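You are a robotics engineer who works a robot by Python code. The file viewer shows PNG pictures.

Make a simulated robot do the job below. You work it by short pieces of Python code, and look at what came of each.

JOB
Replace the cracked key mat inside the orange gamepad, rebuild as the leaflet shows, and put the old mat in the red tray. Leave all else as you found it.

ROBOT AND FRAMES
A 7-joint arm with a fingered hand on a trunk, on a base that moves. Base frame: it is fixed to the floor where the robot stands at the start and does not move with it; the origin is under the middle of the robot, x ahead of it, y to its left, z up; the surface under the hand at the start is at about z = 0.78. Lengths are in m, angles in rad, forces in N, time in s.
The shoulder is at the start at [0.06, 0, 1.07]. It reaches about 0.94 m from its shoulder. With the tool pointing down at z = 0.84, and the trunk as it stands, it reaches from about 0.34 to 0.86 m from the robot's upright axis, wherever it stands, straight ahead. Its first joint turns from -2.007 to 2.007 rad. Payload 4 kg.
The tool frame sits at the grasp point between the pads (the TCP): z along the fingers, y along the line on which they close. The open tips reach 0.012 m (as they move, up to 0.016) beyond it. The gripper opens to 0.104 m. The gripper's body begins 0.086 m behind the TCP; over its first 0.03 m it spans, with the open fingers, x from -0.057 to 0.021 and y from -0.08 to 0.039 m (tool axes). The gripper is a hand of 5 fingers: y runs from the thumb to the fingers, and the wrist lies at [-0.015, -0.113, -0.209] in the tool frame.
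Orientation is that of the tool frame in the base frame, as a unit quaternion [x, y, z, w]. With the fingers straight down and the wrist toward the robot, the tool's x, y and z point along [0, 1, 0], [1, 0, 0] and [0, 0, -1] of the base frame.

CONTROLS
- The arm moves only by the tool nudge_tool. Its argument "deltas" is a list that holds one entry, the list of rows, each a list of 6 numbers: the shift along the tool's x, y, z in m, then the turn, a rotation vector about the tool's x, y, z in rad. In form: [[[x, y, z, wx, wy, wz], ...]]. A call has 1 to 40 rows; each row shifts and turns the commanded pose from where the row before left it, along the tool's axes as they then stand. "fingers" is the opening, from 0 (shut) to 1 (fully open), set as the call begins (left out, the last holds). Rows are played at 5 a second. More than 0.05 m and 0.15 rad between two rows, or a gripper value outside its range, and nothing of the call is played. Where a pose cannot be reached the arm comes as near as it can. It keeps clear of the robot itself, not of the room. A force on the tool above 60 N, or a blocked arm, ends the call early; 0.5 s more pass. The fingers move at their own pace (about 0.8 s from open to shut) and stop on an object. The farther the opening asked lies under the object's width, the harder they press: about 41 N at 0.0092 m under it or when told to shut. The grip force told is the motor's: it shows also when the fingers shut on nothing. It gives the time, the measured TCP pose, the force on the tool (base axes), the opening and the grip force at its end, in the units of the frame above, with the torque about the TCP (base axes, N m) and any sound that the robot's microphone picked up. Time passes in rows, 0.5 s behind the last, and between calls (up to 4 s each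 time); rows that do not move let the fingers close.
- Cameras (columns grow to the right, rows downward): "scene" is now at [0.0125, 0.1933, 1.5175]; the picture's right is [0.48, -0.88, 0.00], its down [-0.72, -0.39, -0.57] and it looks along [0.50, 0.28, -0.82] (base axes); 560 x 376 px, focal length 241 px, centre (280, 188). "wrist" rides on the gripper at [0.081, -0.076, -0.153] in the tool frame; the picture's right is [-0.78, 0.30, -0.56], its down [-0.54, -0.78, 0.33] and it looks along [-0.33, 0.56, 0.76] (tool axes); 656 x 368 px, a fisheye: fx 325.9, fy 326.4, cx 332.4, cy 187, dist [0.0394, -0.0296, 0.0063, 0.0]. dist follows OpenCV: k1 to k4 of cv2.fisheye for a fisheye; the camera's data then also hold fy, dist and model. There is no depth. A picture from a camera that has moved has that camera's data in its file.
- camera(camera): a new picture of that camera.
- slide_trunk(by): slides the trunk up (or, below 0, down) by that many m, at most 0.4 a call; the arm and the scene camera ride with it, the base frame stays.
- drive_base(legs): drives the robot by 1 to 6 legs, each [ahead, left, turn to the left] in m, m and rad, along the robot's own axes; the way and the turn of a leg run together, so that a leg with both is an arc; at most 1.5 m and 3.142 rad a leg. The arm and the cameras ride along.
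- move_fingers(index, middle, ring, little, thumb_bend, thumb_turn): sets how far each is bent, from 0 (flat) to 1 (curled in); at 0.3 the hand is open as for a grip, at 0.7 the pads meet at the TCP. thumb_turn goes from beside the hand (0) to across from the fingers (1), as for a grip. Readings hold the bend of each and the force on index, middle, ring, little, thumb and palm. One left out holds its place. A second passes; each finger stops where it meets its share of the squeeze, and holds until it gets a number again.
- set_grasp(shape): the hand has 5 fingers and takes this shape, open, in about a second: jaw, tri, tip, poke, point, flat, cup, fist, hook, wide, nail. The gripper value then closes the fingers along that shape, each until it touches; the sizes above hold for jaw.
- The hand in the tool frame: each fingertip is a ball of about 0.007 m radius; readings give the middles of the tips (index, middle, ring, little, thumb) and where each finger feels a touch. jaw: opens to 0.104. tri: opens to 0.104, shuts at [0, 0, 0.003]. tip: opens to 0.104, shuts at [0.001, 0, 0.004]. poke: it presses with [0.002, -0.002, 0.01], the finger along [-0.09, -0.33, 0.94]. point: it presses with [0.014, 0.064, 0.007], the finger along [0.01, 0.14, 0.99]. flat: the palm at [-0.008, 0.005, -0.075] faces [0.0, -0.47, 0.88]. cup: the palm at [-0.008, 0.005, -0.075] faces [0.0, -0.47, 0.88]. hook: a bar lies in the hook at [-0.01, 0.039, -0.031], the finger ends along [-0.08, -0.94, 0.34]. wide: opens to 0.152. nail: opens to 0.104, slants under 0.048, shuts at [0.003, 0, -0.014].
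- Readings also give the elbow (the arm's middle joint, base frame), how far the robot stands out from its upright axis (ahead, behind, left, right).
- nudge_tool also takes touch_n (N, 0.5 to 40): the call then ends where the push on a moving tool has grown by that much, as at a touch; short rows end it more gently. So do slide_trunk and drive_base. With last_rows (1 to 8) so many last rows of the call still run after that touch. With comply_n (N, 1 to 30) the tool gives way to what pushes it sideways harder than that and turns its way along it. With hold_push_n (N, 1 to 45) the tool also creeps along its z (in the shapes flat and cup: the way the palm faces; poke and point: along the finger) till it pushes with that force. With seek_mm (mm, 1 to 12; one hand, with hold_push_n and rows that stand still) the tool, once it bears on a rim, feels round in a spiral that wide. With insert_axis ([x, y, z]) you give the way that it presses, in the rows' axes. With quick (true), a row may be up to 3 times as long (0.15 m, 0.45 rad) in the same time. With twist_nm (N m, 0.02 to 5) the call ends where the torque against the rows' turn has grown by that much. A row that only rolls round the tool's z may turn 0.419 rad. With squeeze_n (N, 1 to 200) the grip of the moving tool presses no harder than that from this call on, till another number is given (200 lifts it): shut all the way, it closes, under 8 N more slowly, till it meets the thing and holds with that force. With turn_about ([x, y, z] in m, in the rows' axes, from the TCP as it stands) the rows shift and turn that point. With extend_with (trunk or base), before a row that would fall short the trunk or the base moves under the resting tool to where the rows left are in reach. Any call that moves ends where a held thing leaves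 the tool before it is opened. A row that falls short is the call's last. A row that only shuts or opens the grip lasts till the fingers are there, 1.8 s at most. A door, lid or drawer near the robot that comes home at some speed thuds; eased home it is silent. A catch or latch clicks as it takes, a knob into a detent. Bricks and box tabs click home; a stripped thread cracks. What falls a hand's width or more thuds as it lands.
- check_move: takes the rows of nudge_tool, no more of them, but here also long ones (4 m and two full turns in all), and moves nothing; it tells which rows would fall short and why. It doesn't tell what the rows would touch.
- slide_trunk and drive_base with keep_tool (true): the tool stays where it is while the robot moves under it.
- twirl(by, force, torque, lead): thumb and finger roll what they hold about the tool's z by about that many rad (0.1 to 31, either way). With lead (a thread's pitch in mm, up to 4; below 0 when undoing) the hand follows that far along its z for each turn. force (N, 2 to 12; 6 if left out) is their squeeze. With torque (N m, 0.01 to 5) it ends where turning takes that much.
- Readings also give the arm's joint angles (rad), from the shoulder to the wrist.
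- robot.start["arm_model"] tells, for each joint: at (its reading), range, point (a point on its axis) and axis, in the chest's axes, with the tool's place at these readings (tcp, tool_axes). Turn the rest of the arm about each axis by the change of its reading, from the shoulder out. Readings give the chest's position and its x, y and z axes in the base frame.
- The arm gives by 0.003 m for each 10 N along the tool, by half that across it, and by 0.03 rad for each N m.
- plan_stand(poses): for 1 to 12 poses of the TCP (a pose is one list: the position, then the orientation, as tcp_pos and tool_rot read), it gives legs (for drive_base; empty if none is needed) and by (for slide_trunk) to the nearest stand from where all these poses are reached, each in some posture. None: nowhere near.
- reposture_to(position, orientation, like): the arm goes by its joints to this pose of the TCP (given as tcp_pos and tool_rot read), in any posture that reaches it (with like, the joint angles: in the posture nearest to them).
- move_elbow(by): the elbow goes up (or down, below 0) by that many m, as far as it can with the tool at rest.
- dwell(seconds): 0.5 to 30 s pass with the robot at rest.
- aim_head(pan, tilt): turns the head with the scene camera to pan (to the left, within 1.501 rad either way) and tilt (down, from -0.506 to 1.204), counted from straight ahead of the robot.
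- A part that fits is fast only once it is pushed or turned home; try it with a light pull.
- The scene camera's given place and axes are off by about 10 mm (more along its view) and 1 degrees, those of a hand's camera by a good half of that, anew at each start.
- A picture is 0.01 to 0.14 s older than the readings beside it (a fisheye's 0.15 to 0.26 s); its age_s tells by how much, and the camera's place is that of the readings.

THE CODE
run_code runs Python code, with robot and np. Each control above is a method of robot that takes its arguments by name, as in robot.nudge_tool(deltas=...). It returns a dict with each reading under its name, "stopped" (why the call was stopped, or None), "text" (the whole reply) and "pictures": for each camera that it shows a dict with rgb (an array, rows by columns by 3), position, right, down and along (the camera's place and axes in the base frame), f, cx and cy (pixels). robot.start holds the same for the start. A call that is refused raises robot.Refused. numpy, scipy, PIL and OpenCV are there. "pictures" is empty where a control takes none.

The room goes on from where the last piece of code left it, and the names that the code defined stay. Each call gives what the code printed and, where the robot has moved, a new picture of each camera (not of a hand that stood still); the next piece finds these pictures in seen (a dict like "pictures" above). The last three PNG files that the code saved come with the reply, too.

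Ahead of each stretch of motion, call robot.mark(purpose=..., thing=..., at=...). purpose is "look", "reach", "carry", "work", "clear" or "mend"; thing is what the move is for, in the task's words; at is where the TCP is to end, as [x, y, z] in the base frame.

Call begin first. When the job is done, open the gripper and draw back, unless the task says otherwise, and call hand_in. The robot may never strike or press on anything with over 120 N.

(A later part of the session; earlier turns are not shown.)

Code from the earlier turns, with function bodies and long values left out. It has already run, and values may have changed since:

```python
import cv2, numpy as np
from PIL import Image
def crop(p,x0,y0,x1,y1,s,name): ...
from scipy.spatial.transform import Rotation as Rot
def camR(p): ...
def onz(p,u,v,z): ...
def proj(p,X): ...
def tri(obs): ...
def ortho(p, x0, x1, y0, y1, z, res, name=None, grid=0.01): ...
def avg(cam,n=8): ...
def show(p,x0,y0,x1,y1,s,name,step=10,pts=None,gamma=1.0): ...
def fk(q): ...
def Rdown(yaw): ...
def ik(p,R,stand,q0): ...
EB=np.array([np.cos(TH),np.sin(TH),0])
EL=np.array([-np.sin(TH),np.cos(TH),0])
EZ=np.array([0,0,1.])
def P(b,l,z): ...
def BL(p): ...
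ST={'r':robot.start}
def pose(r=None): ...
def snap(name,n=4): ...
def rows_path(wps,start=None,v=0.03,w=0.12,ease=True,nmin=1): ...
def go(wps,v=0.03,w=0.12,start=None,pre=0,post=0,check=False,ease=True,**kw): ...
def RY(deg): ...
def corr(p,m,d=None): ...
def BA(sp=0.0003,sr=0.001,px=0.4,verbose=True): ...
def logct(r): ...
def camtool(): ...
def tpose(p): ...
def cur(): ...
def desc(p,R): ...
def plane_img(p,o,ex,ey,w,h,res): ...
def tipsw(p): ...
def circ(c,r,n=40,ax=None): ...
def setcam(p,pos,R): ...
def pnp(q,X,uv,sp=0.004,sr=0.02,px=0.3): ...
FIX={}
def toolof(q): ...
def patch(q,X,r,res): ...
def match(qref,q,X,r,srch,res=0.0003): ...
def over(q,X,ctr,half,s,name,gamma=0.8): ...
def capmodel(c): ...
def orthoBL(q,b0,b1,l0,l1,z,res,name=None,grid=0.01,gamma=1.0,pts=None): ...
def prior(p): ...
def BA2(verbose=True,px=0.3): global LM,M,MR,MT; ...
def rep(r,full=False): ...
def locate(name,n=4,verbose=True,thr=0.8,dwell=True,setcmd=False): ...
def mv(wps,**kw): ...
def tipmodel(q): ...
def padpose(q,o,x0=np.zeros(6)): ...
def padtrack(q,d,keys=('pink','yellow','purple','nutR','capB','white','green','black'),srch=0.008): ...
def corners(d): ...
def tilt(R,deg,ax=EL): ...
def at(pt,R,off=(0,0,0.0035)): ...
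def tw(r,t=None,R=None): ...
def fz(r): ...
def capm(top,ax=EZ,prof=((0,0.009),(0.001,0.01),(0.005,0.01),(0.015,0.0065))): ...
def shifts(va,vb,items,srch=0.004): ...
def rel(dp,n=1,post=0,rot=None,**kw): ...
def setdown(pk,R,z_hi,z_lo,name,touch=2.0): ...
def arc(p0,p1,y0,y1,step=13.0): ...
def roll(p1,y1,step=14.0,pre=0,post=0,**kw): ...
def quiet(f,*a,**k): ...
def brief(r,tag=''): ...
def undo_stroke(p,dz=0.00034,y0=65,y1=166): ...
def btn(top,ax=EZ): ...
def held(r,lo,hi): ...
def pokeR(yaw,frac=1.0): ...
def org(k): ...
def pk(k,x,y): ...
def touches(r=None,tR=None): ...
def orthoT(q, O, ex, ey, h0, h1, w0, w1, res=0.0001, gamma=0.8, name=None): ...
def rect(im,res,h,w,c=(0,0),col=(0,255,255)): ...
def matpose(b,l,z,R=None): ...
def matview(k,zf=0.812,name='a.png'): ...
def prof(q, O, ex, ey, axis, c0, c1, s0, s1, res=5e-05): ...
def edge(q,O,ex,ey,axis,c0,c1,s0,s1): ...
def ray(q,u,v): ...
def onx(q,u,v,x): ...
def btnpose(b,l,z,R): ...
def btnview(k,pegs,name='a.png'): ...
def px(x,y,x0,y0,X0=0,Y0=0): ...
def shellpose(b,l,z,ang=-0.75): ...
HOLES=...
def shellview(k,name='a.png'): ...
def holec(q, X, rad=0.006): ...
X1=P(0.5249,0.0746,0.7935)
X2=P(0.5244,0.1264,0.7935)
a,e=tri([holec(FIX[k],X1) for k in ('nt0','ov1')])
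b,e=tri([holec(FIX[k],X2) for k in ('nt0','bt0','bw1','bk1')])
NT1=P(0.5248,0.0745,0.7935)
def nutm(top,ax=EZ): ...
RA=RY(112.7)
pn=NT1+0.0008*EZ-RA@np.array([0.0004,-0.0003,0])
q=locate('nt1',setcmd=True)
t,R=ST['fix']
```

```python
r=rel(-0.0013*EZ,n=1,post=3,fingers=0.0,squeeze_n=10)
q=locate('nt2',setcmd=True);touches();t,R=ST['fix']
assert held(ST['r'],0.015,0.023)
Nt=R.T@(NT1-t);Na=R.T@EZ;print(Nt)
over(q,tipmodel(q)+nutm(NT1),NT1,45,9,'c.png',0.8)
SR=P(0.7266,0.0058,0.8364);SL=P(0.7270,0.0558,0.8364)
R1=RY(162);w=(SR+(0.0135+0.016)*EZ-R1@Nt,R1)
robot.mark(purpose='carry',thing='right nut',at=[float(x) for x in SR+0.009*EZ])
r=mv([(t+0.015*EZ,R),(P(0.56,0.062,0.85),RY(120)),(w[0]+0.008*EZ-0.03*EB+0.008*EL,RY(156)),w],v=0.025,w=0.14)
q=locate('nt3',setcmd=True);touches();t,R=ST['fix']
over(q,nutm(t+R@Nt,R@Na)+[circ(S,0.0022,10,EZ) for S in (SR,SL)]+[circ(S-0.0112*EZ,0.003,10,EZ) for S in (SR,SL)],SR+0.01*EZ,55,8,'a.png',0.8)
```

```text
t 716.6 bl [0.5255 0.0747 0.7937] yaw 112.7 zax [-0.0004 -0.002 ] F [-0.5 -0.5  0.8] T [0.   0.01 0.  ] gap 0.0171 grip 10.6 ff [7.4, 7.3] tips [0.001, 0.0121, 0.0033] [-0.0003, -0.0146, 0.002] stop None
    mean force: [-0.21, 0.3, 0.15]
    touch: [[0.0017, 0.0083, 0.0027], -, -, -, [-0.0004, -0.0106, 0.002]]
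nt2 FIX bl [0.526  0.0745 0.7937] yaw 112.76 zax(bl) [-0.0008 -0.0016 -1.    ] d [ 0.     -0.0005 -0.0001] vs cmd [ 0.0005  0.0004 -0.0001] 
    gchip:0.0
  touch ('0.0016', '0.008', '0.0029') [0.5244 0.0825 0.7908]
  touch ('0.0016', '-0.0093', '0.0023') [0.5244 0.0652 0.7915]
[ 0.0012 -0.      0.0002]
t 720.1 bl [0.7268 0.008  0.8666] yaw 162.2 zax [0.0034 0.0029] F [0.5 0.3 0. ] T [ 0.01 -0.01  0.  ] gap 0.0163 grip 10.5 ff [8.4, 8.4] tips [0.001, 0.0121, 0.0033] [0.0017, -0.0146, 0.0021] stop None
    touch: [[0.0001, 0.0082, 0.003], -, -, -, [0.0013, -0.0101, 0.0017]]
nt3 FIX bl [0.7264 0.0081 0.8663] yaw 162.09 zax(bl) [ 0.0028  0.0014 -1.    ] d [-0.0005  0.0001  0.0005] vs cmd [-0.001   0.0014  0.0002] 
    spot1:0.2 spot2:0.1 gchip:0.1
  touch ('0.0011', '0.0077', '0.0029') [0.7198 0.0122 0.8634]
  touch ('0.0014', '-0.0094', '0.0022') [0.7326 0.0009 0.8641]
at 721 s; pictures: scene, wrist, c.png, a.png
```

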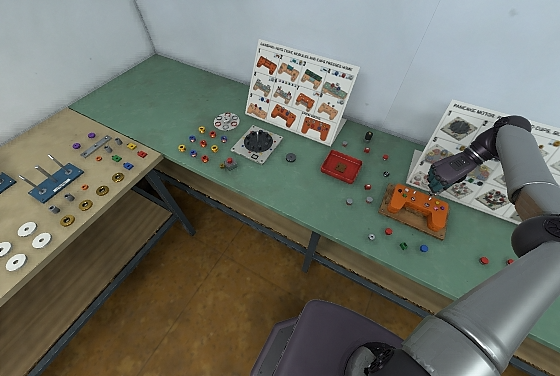

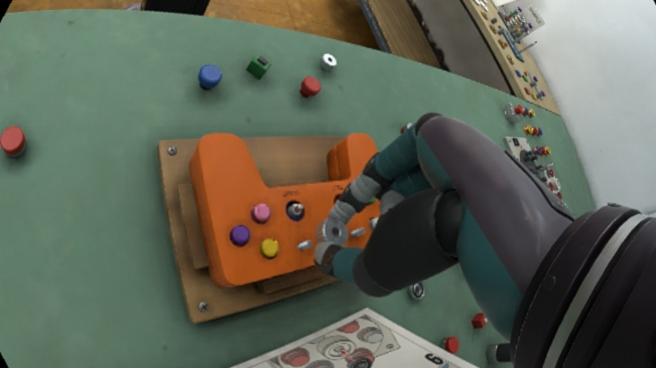

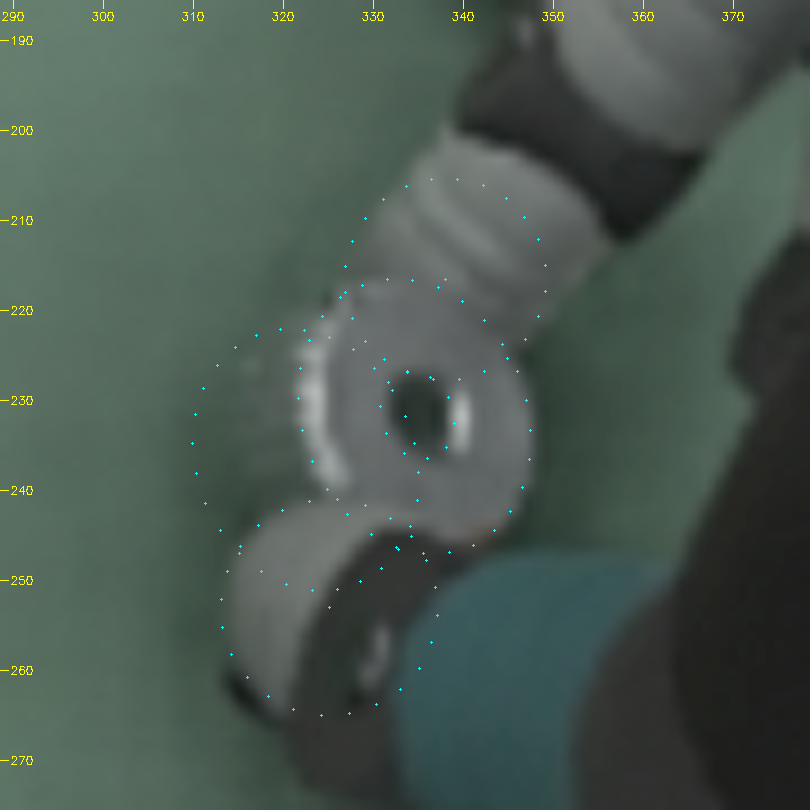

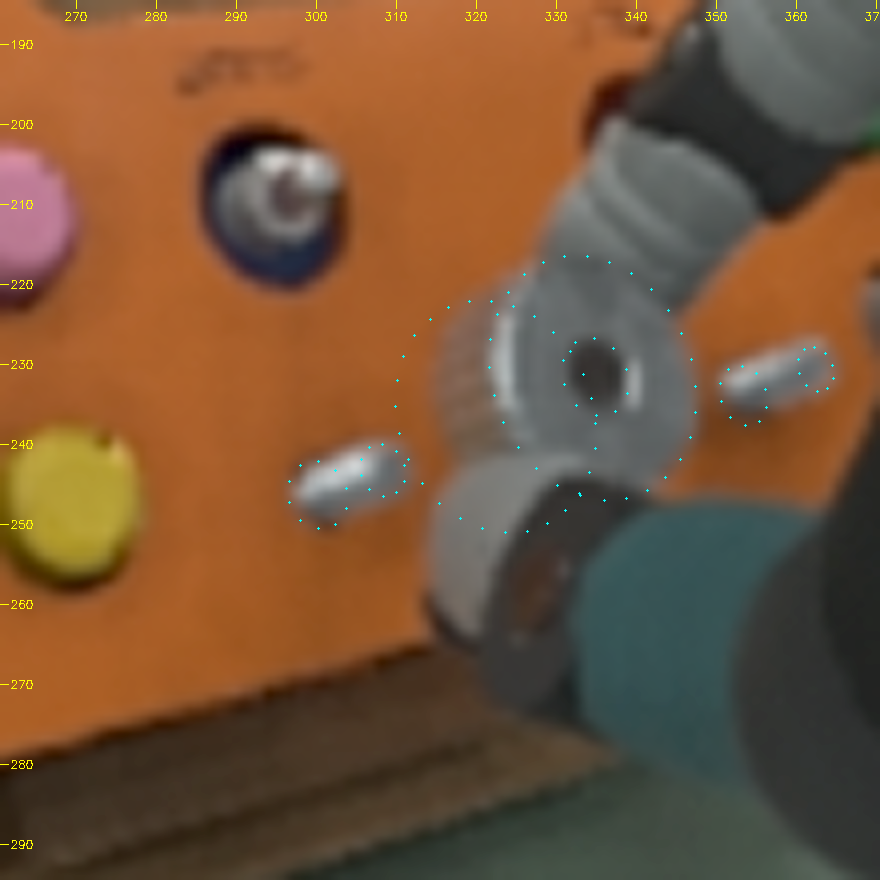

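```python
def nutpose(S,z,R): return (np.array([S[0],S[1],z])-R@Nt,R)
SR=P(0.7264,0.0057,0.8364)
r=mv([nutpose(SR,0.856,R1),nutpose(SR,0.8525,R1)],v=0.005)
q=locate('nt4',setcmd=True);t,R=ST['fix'];print('nut',BL(t+R@Nt))
over(q,nutm(t+R@Nt,R@Na)+[circ(S,0.0022,10,EZ) for S in (SR,SL)]+[circ(S-0.0112*EZ,0.003,10,EZ) for S in (SR,SL)],SR+0.01*EZ,45,9,'a.png',0.8)
```

```text
t 722.0 bl [0.7289 0.0065 0.8521] yaw 162.2 zax [-0.0058 -0.0014] F [ 0.9 -0.   0.1] T [-0.05 -0.01 -0.01] gap 0.0163 grip 9.9 ff [8.4, 8.4] tips [0.001, 0.0121, 0.0033] [0.0017, -0.0146, 0.0021] stop None
    touch: [[0.0013, 0.0076, 0.003], -, -, -, [0.0007, -0.0094, 0.0017]]
nt4 FIX bl [0.7282 0.0067 0.8529] yaw 162.12 zax(bl) [-0.007  -0.0019 -1.    ] d [-0.0001 -0.      0.    ] vs cmd [0.0011 0.0001 0.0001] 
    spot1:0.1 spot2:0.2 gchip:0.2
nut [0.7275 0.0058 0.8526]
at 723 s; pictures: scene, wrist, a.png
```

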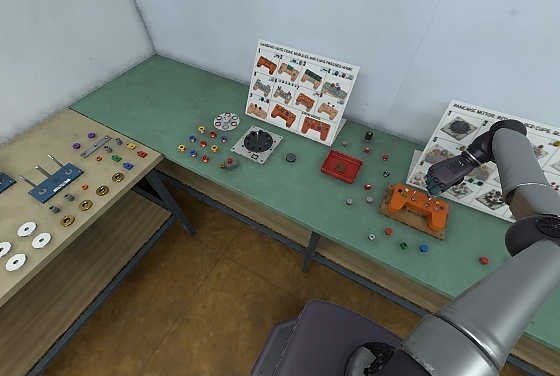

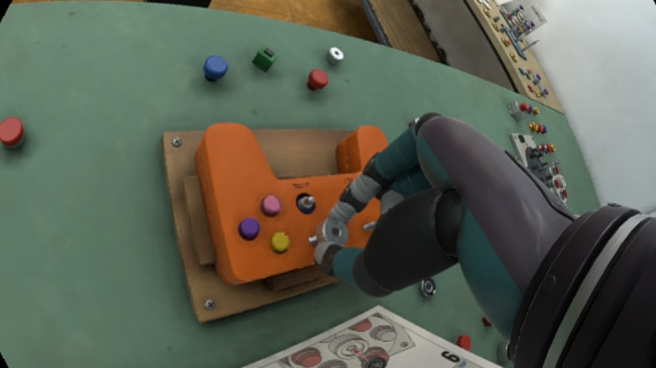

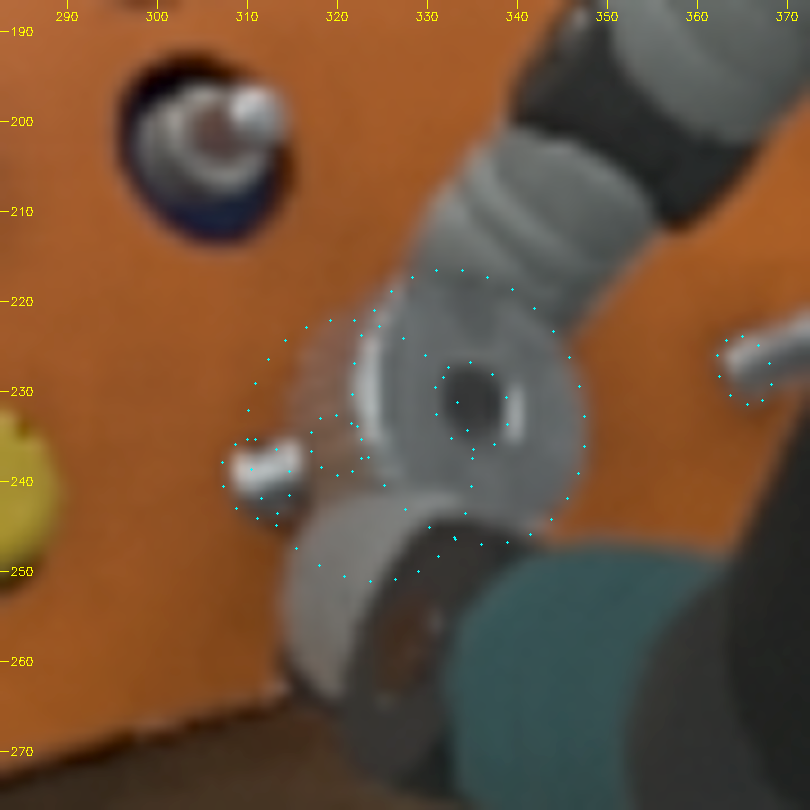

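```python
SR=P(0.7263,0.0057,0.8364);R=ST['cmd'][1]
r=mv([nutpose(SR,0.8518,R),nutpose(SR,0.8425,R)],v=0.0012,ease=False,touch_n=3)
q=locate('nt5',setcmd=True);t,R=ST['fix'];print('nut',BL(t+R@Nt),fz(ST['r']))
over(q,nutm(t+R@Nt,R@Na)+[circ(S,0.0022,10,EZ) for S in (SR,SL)]+[circ(S-0.0112*EZ,0.003,10,EZ) for S in (SR,SL)],SR+0.01*EZ,45,9,'a.png',0.8)
```

```text
t 725.2 bl [0.7277 0.0063 0.8423] yaw 162.2 zax [-0.0058 -0.0014] F [ 1.5 -0.7  0.4] T [-0.   -0.03  0.  ] gap 0.0163 grip 10.1 ff [7.9, 9.2] tips [0.001, 0.0121, 0.0033] [0.0017, -0.0146, 0.0021] stop None
    touch: [[0.0004, 0.0084, 0.0032], -, -, -, [0.0003, -0.0096, 0.0021]]
nt5 FIX bl [0.7274 0.0067 0.8427] yaw 162.14 zax(bl) [-0.0051 -0.0018 -1.    ] d [ 0.0003  0.0004 -0.    ] vs cmd [ 0.0003  0.0001 -0.    ] 
    spot1:0.2 spot2:0.2 gchip:0.2
nut [0.7266 0.0058 0.8425] [ 1.6966 -0.7639  0.02  ]
at 726 s; pictures: scene, wrist, a.png
```

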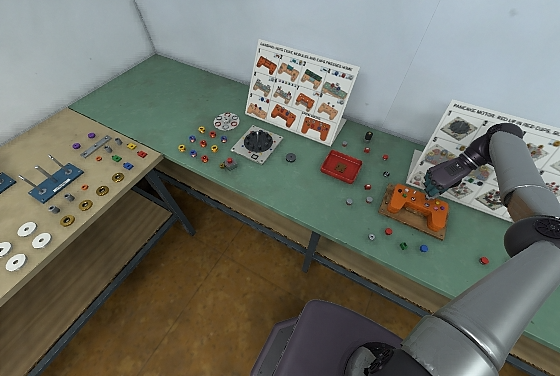

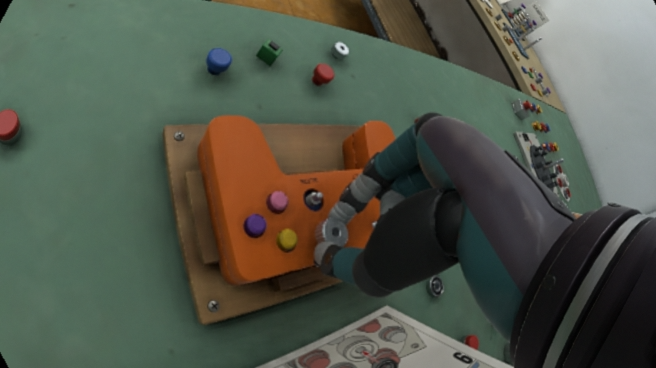

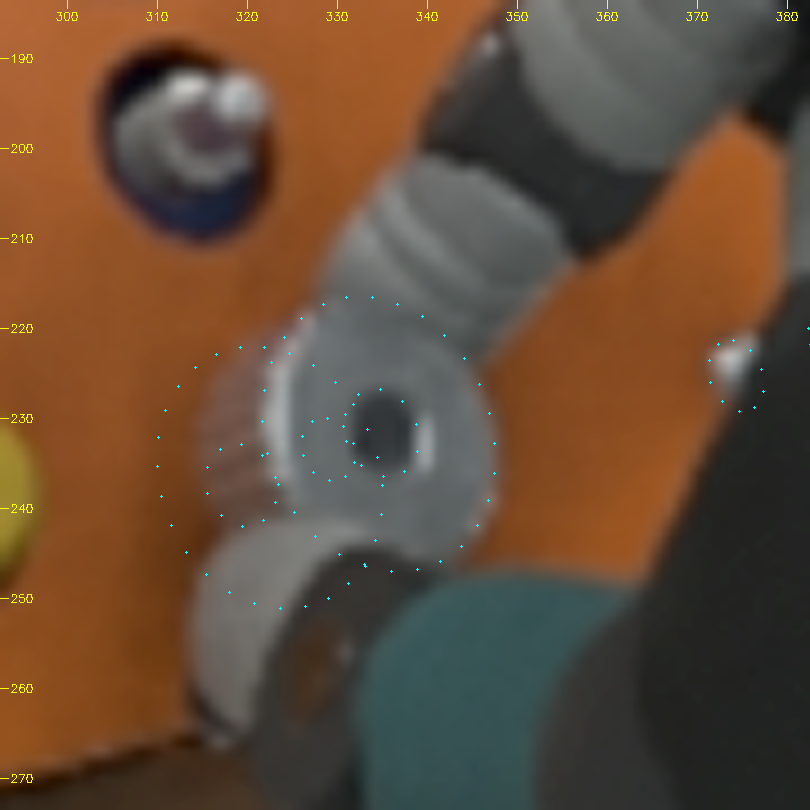

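```python
Nt=np.array([0.0009,0.0002,0.0002])
def yawof(R):
    y=np.degrees(np.arctan2(R[1,1],R[0,1]));return y+360 if y<-100 else y
def spin(y1,c1=None,step=14.0,pre=0,post=0,**kw):
    # roll about the nut's axis (Nt in tool); c1: where the nut's top centre is to end
    p0,R0=ST['cmd'];y0=yawof(R0);c0=p0+R0@Nt;c1=c0 if c1 is None else c1
    n=max(2,int(np.ceil(abs(y1-y0)/step)));w=np.r_[0.5,np.ones(n-1),0.5];rows=[];pc,Rc=p0,R0
    for f in np.cumsum(w)/w.sum():
        Rn=R0@Rot.from_rotvec([0,0,-np.radians(y1-y0)*f]).as_matrix();pn=c0+(c1-c0)*f-Rn@Nt
        rows.append([float(x) for x in np.r_[Rc.T@(pn-pc),0,0,Rot.from_matrix(Rc.T@Rn).as_rotvec()[2]]]);pc,Rc=pn,Rn
    r=rep(robot.nudge_tool(deltas=[[[0.]*6]*pre+rows+[[0.]*6]*post],**kw));ST['cmd']=(pc,Rc);return r
robot.mark(purpose='work',thing='right nut',at=[float(x) for x in ST['cmd'][0]-0.003*EZ])
c=ST['cmd'][0]+ST['cmd'][1]@Nt
r=spin(54,c+0.0003*EB,step=12,pre=3,post=2,hold_push_n=2.0,twist_nm=0.15)
q=locate('nt6',setcmd=True);t,R=ST['fix'];print('nut',BL(t+R@Nt),fz(ST['r']));touches()
over(q,nutm(t+R@Nt,R@Na)+[circ(S,0.0022,10,EZ) for S in (SR,SL)]+[circ(S-0.0112*EZ,0.003,10,EZ) for S in (SR,SL)],SR+0.01*EZ,65,7,'a.png',0.8)
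```

```text
t 729.2 bl [0.7261 0.0058 0.8413] yaw 54.0 zax [-0.0059  0.0024] F [ 1.7 -2.4  1.8] T [ 0.01 -0.03 -0.01] gap 0.0158 grip 9.7 ff [9.5, 8.4] tips [0.0012, 0.0133, 0.0038] [0.0004, -0.0141, 0.0023] stop None
    mean force: [2.65, 0.09, 1.19]
    touch: [[0.0001, 0.0091, 0.0033], -, -, -, [0.0008, -0.0084, 0.0024]]
nt6 FIX bl [0.7262 0.0056 0.841 ] yaw 54.08 zax(bl) [-0.0078  0.0039 -1.    ] d [ 0.0002 -0.     -0.0003] vs cmd [-0.001   0.0004 -0.0017] 
    s1:0.1 spot2:0.1 m1:0.3 m2:0.3 redw:0.2
nut [0.7259 0.0065 0.8408] [ 2.4178 -1.5534  1.27  ]
  touch ('0.0001', '0.0098', '0.0046') [0.7345 0.0109 0.8364]
  touch ('0.0013', '-0.0089', '0.0022') [0.7179 0.0021 0.8389]
at 730 s; pictures: scene, wrist, a.png
```

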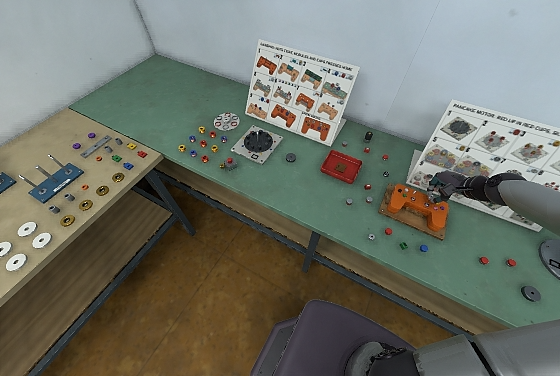

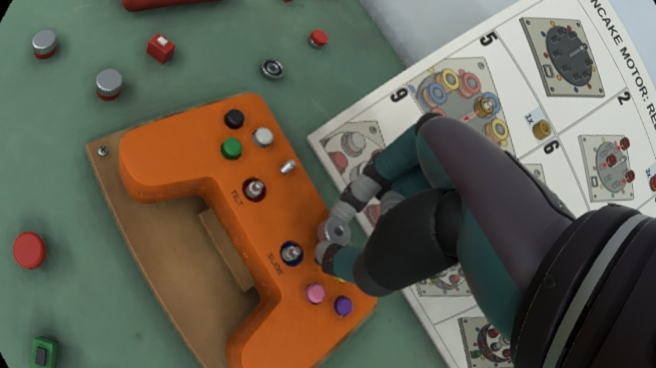

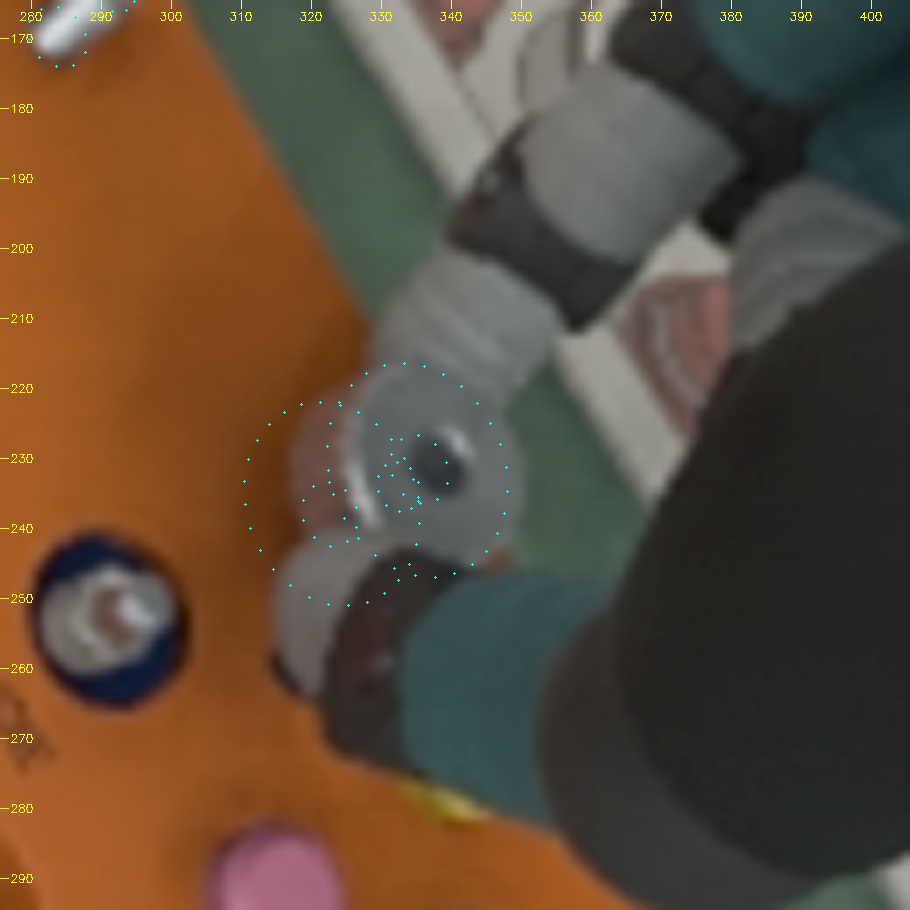

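```python
q=FIX['nt6']
for z in (0.841,0.842,0.843,0.844): print(z,BL(onz(q,338.2,231.2,z)))
def padview(k,name='a.png',O=None,ang=-0.75,z=0.8252):
    q=FIX[k];O=P(0.7268,0.0306,z) if O is None else O;a=np.radians(ang);ex=np.cos(a)*EB+np.sin(a)*EL;ey=np.cross(EZ,ex)
    im=orthoT(q,O,ex,ey,-0.05,0.025,-0.085,0.085,res=0.00012,gamma=0.7)
    for (x,y,r_) in HOLES.values():
        for th in np.linspace(0,2*np.pi,20,endpoint=False):
            cv2.circle(im,(int(round((0.085-y-r_*np.sin(th))/0.00012)),int(round((0.025-x-r_*np.cos(th))/0.00012))),1,(0,255,255),-1)
    for y in np.arange(-0.07,0.075,0.005): cv2.circle(im,(int(round((0.085-y)/0.00012)),int(round((0.025-0.0144)/0.00012))),1,(0,255,255),-1)
    if name: Image.fromarray(im).save(name)
    return im
Image.fromarray(np.vstack([padview('nt6',None),padview('nt5',None)])).save('a.png')
```

```text
0.841 [0.7277 0.0057 0.841 ]
0.842 [0.727  0.0058 0.842 ]
0.843 [0.7262 0.006  0.843 ]
0.844 [0.7254 0.0061 0.844 ]
at 730 s; pictures: a.png
```

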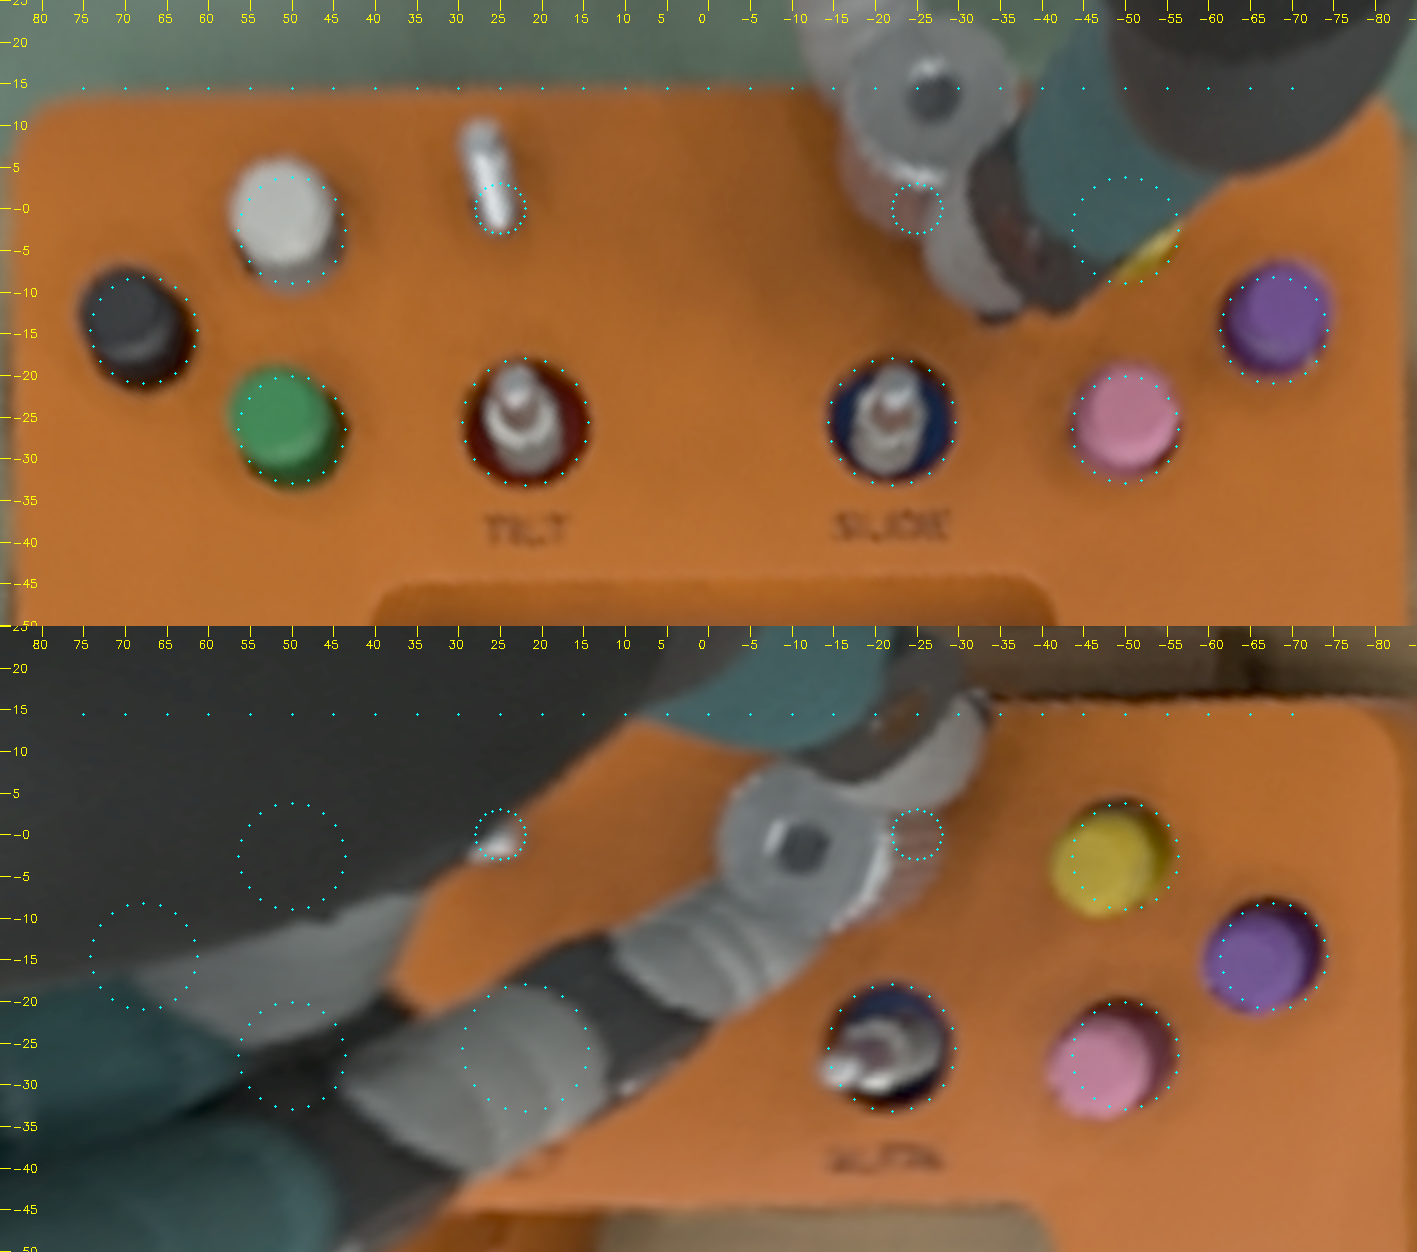

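```python
Nt=np.array([0.0007,-0.0002,0.0])
def do_stroke(c,y0,y1,dz=-0.0003,sq=10,tn=0.14,step=16,**kw):
    r,_=quiet(spin,y0,c,step=21,pre=1,fingers=0.245)
    if r['stopped']: brief(r,'back');return None
    h=[l for l in r['text'].split('\n') if 'heard' in l]
    r,_=quiet(spin,y1,c+dz*EZ,step=step,pre=1,post=0,fingers=0.0,squeeze_n=sq,twist_nm=tn,**kw);brief(r,'turn')
    h+=[l for l in r['text'].split('\n') if 'heard' in l]
    if h: print(h)
    return r
c=P(0.7268,0.0058,0.8422)
for i in range(3):
    r=do_stroke(c,162,54)
    if r is None or r['stopped']: break
    c=c-0.0003*EZ
q=locate('nt7');t,R=ST['fix'];print('hand axis',BL(t+R@Nt),fz(ST['r']));touches()
Image.fromarray(np.vstack([padview('nt7',None),padview('nt6',None)])).save('a.png')
```

```text
turn t 735.6 [0.7284 0.0043 0.8412] F [0.6 0.2 0.3] Tz 0.04 gap 0.0155 ff 9.0 7.8 y 0.0118 -0.0145 []
turn t 741.6 [0.7287 0.0024 0.8418] F [ 2.4 -0.8  0.4] Tz 0.01 gap 0.0124 ff 9.9 9.3 y 0.0131 -0.0126 []
turn t 747.6 [0.7275 0.0054 0.8414] F [ 1.5  2.1 -0.7] Tz 0.04 gap 0.0123 ff 10.5 8.8 y 0.0108 -0.0154 []
nt7 FIX bl [0.7271 0.0058 0.8416] yaw 53.75 zax(bl) [-0.0077  0.0029 -1.    ] d [-0.0008  0.0002  0.0003] vs cmd [-0.0002  0.0005  0.0003] 
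    s1:0.1 spot2:0.1 m1:0.4 m2:0.3 redw:0.3
hand axis [0.7266 0.0063 0.8416] [1.0087 1.7894 0.22  ]
  touch ('0.0', '0.008', '0.004') [0.7339 0.01   0.8376]
  touch ('0.0014', '-0.0097', '0.0035') [0.718  0.0021 0.8382]
at 748 s; pictures: scene, wrist, a.png
```

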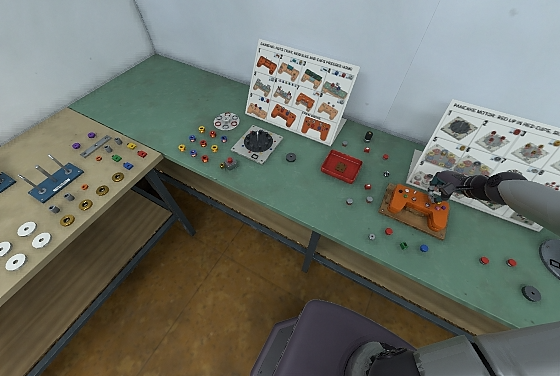

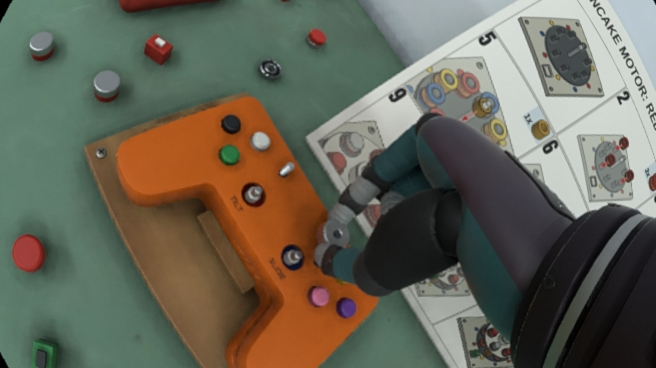

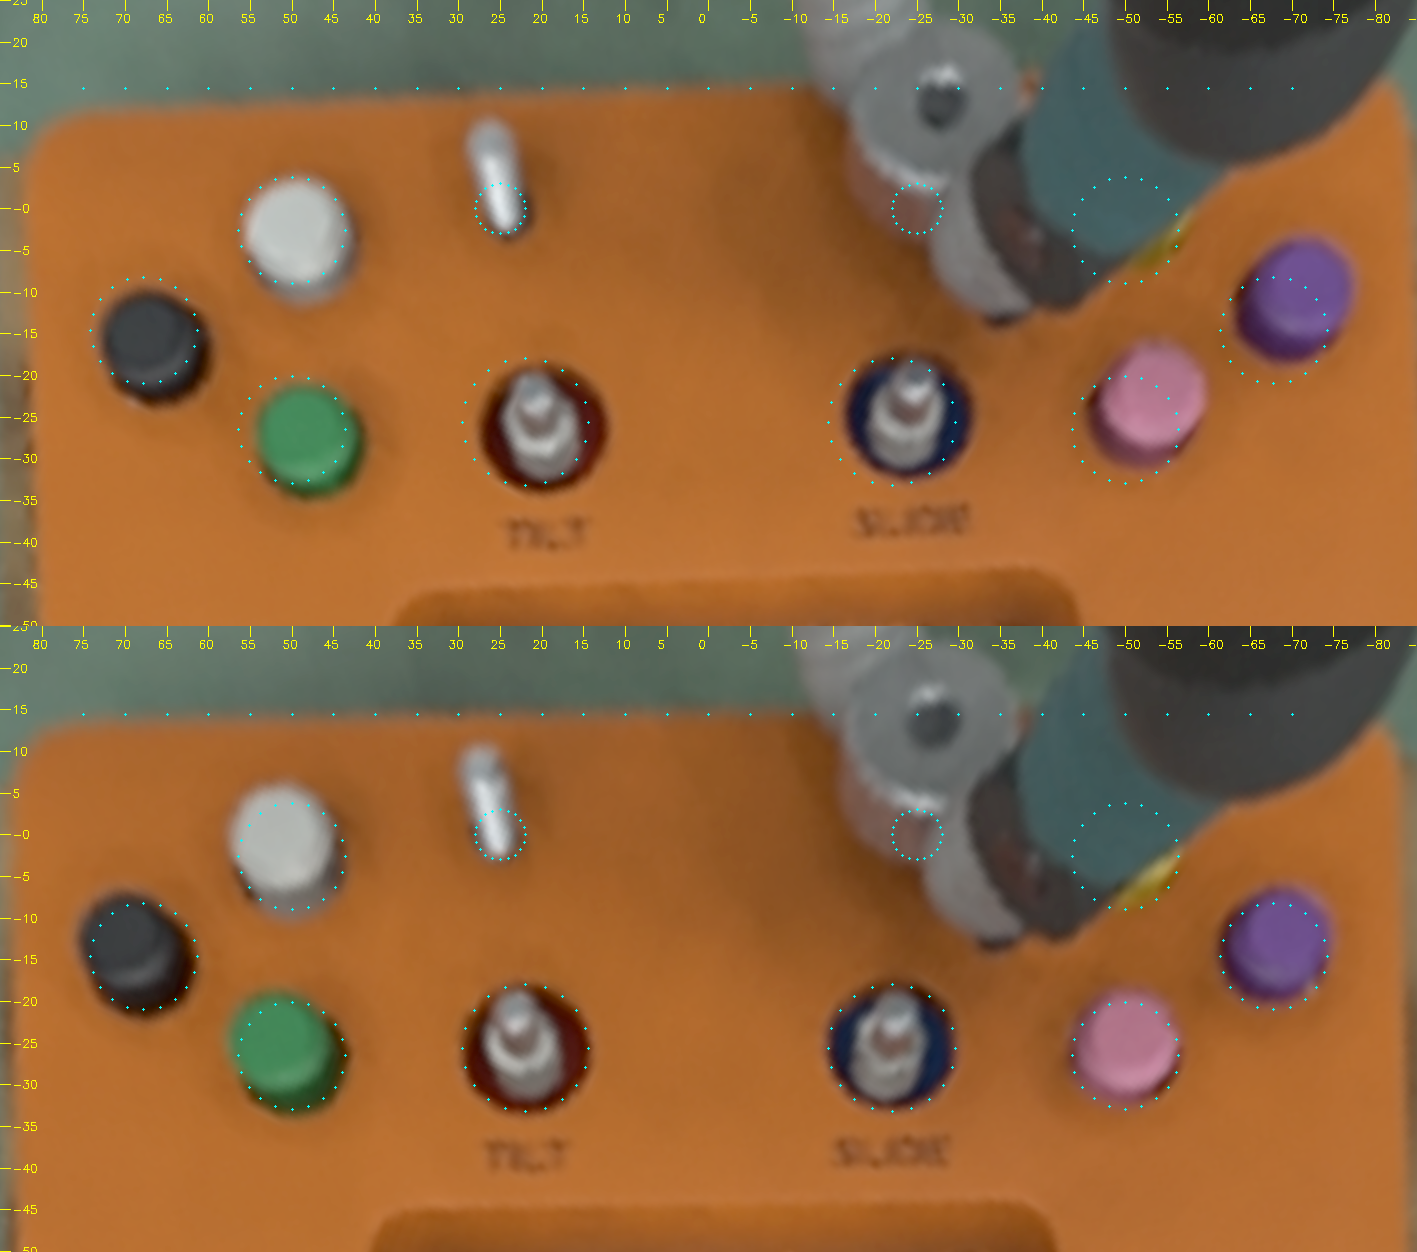

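```python
c=P(0.7275,0.0047,0.8412);nst=4
for i in range(6):
    r=do_stroke(c,162,54,dz=-0.0002,tn=0.12);nst+=1
    if r is None or r['stopped'] or r['wrist_torque'][2]>0.08: break
    c=c-0.0002*EZ
    if c[2]<0.8407: c[2]=0.8407
q=locate('nt8');t,R=ST['fix'];print(nst,'hand axis',BL(t+R@Nt),fz(ST['r']),ST['r']['wrist_torque']);touches()
Image.fromarray(np.vstack([padview('nt8',None),padview('nt7',None)])).save('a.png')
```

```text
turn t 753.8 [0.7279 0.0022 0.8417] F [0.8 0.5 0.8] Tz 0.01 gap 0.0177 ff 8.5 7.7 y 0.0134 -0.0138 []
turn t 759.4 [0.7269 0.0033 0.8402] F [ 0.   1.6 -0.2] Tz 0.02 gap 0.0167 ff 8.5 8.0 y 0.0141 -0.0145 []
turn t 765.2 [0.7263 0.0036 0.8403] F [ 1.2  1.9 -0.1] Tz 0.0 gap 0.0133 ff 9.8 8.4 y 0.0133 -0.0137 []
turn t 771.1 [0.7272 0.004  0.8423] F [0.8 2.9 0.3] Tz 0.0 gap 0.012 ff 10.7 7.5 y 0.0133 -0.0142 []
turn t 777.1 [0.7279 0.0031 0.8429] F [ 0.7  3.2 -0.4] Tz 0.03 gap 0.0146 ff 10.3 7.4 y 0.013 -0.0143 []
turn t 783.0 [0.7268 0.0046 0.8405] F [0.3 4.8 0.7] Tz 0.05 gap 0.0157 ff 10.1 6.8 y 0.0147 -0.013 []
nt8 FIX bl [0.7254 0.0053 0.8416] yaw 53.92 zax(bl) [-0.0059  0.0047 -1.    ] d [-0.0013  0.0001  0.0005] vs cmd [-0.0027  0.0011  0.0011] 
    s1:0.2 spot2:0.2 m1:0.3 m2:0.4 redw:0.2 bear:0.7
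10 hand axis [0.7248 0.0058 0.8416] [ 0.4472  3.5309 -0.02  ] [0.02, 0.01, 0.04]
  touch ('0.0004', '0.0103', '0.0031') [0.734  0.011  0.8385]
  touch ('0.0001', '-0.0082', '0.0025') [0.7183 0.0011 0.8392]
at 784 s; pictures: scene, wrist, a.png
```

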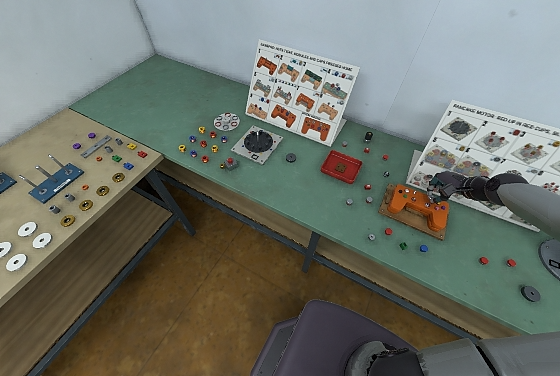

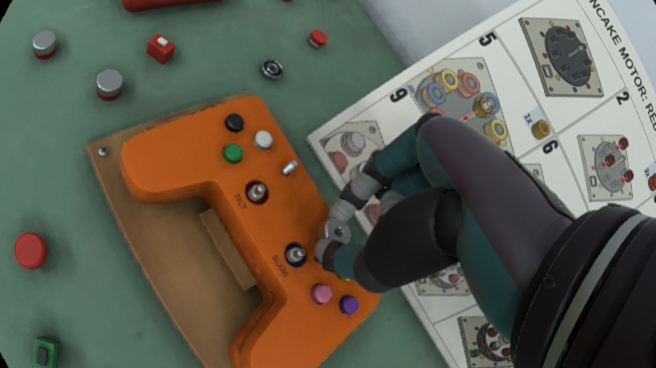

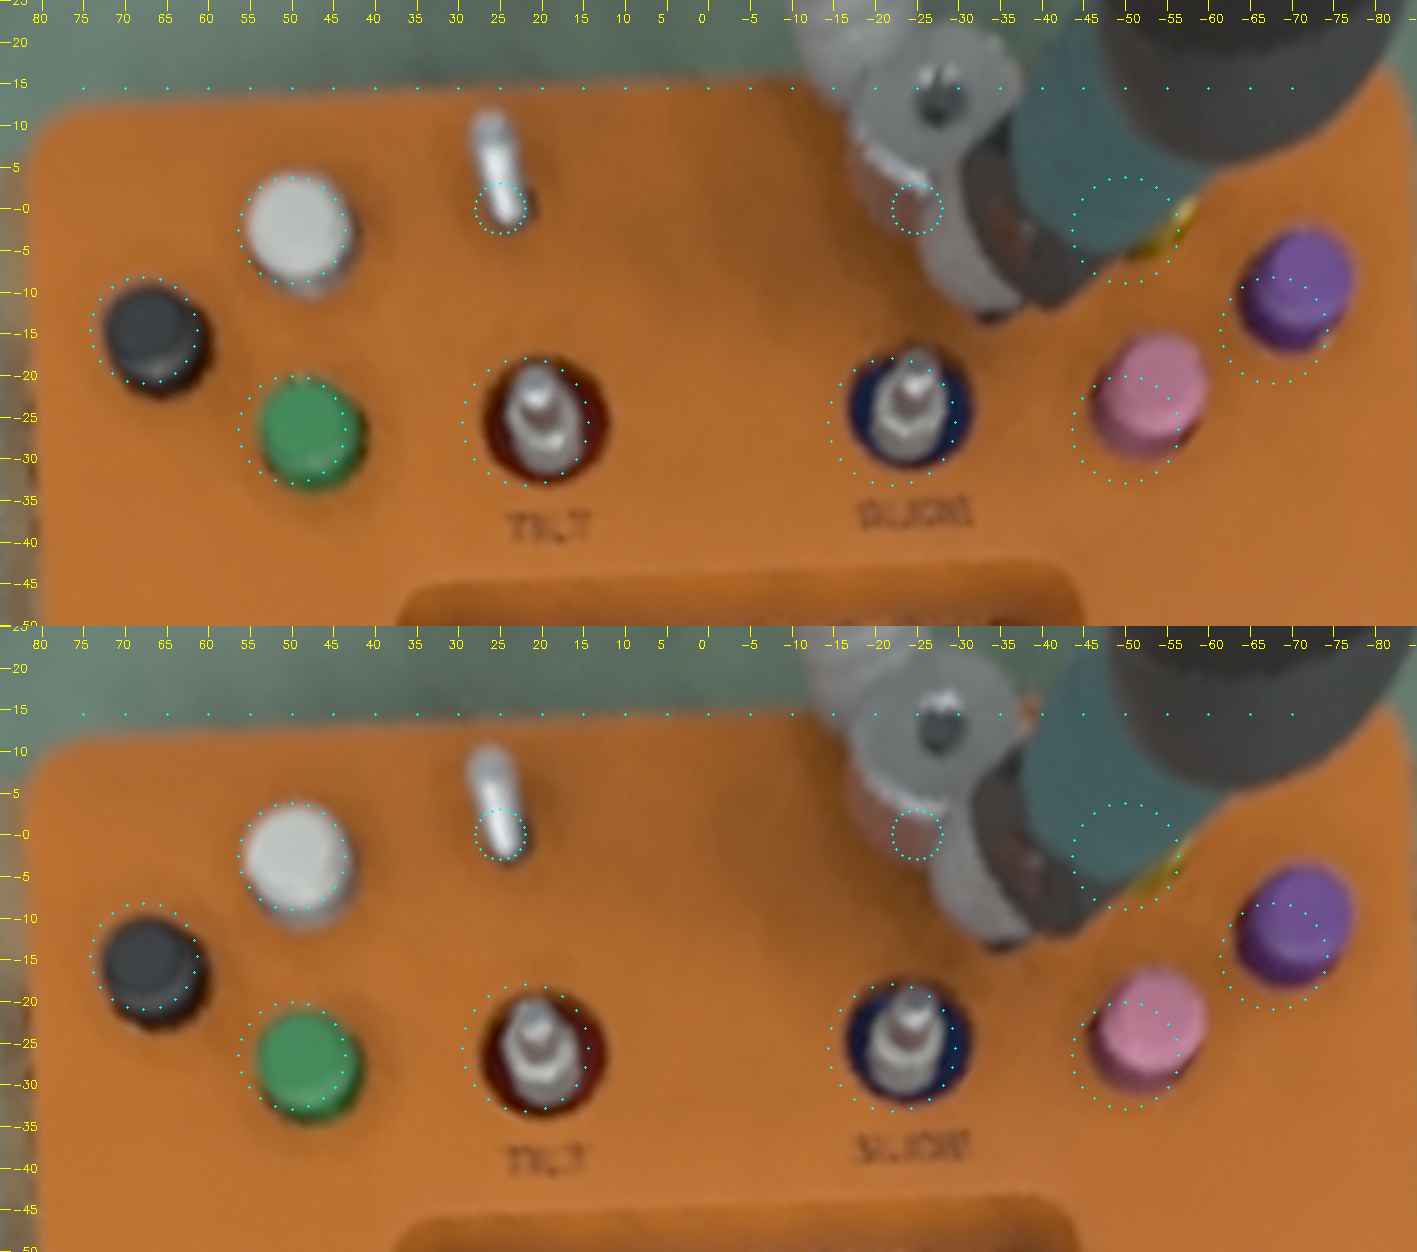

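```python
ims=[show(FIX[k],70,80,390,368,3,None,40,gamma=0.7) for k in ('nt6','nt8')]
Image.fromarray(np.hstack(ims)).save('a.png')
ims=[orthoBL(FIX[k],0.61,0.75,-0.075,0.135,0.809,0.00022,None,0.01,0.7) for k in ('nt6','nt8','ov1','n2')]
Image.fromarray(np.vstack([np.hstack(ims[:2]),np.hstack(ims[2:])])).save('b.png')
```

```text
at 784 s; pictures: a.png, b.png
```

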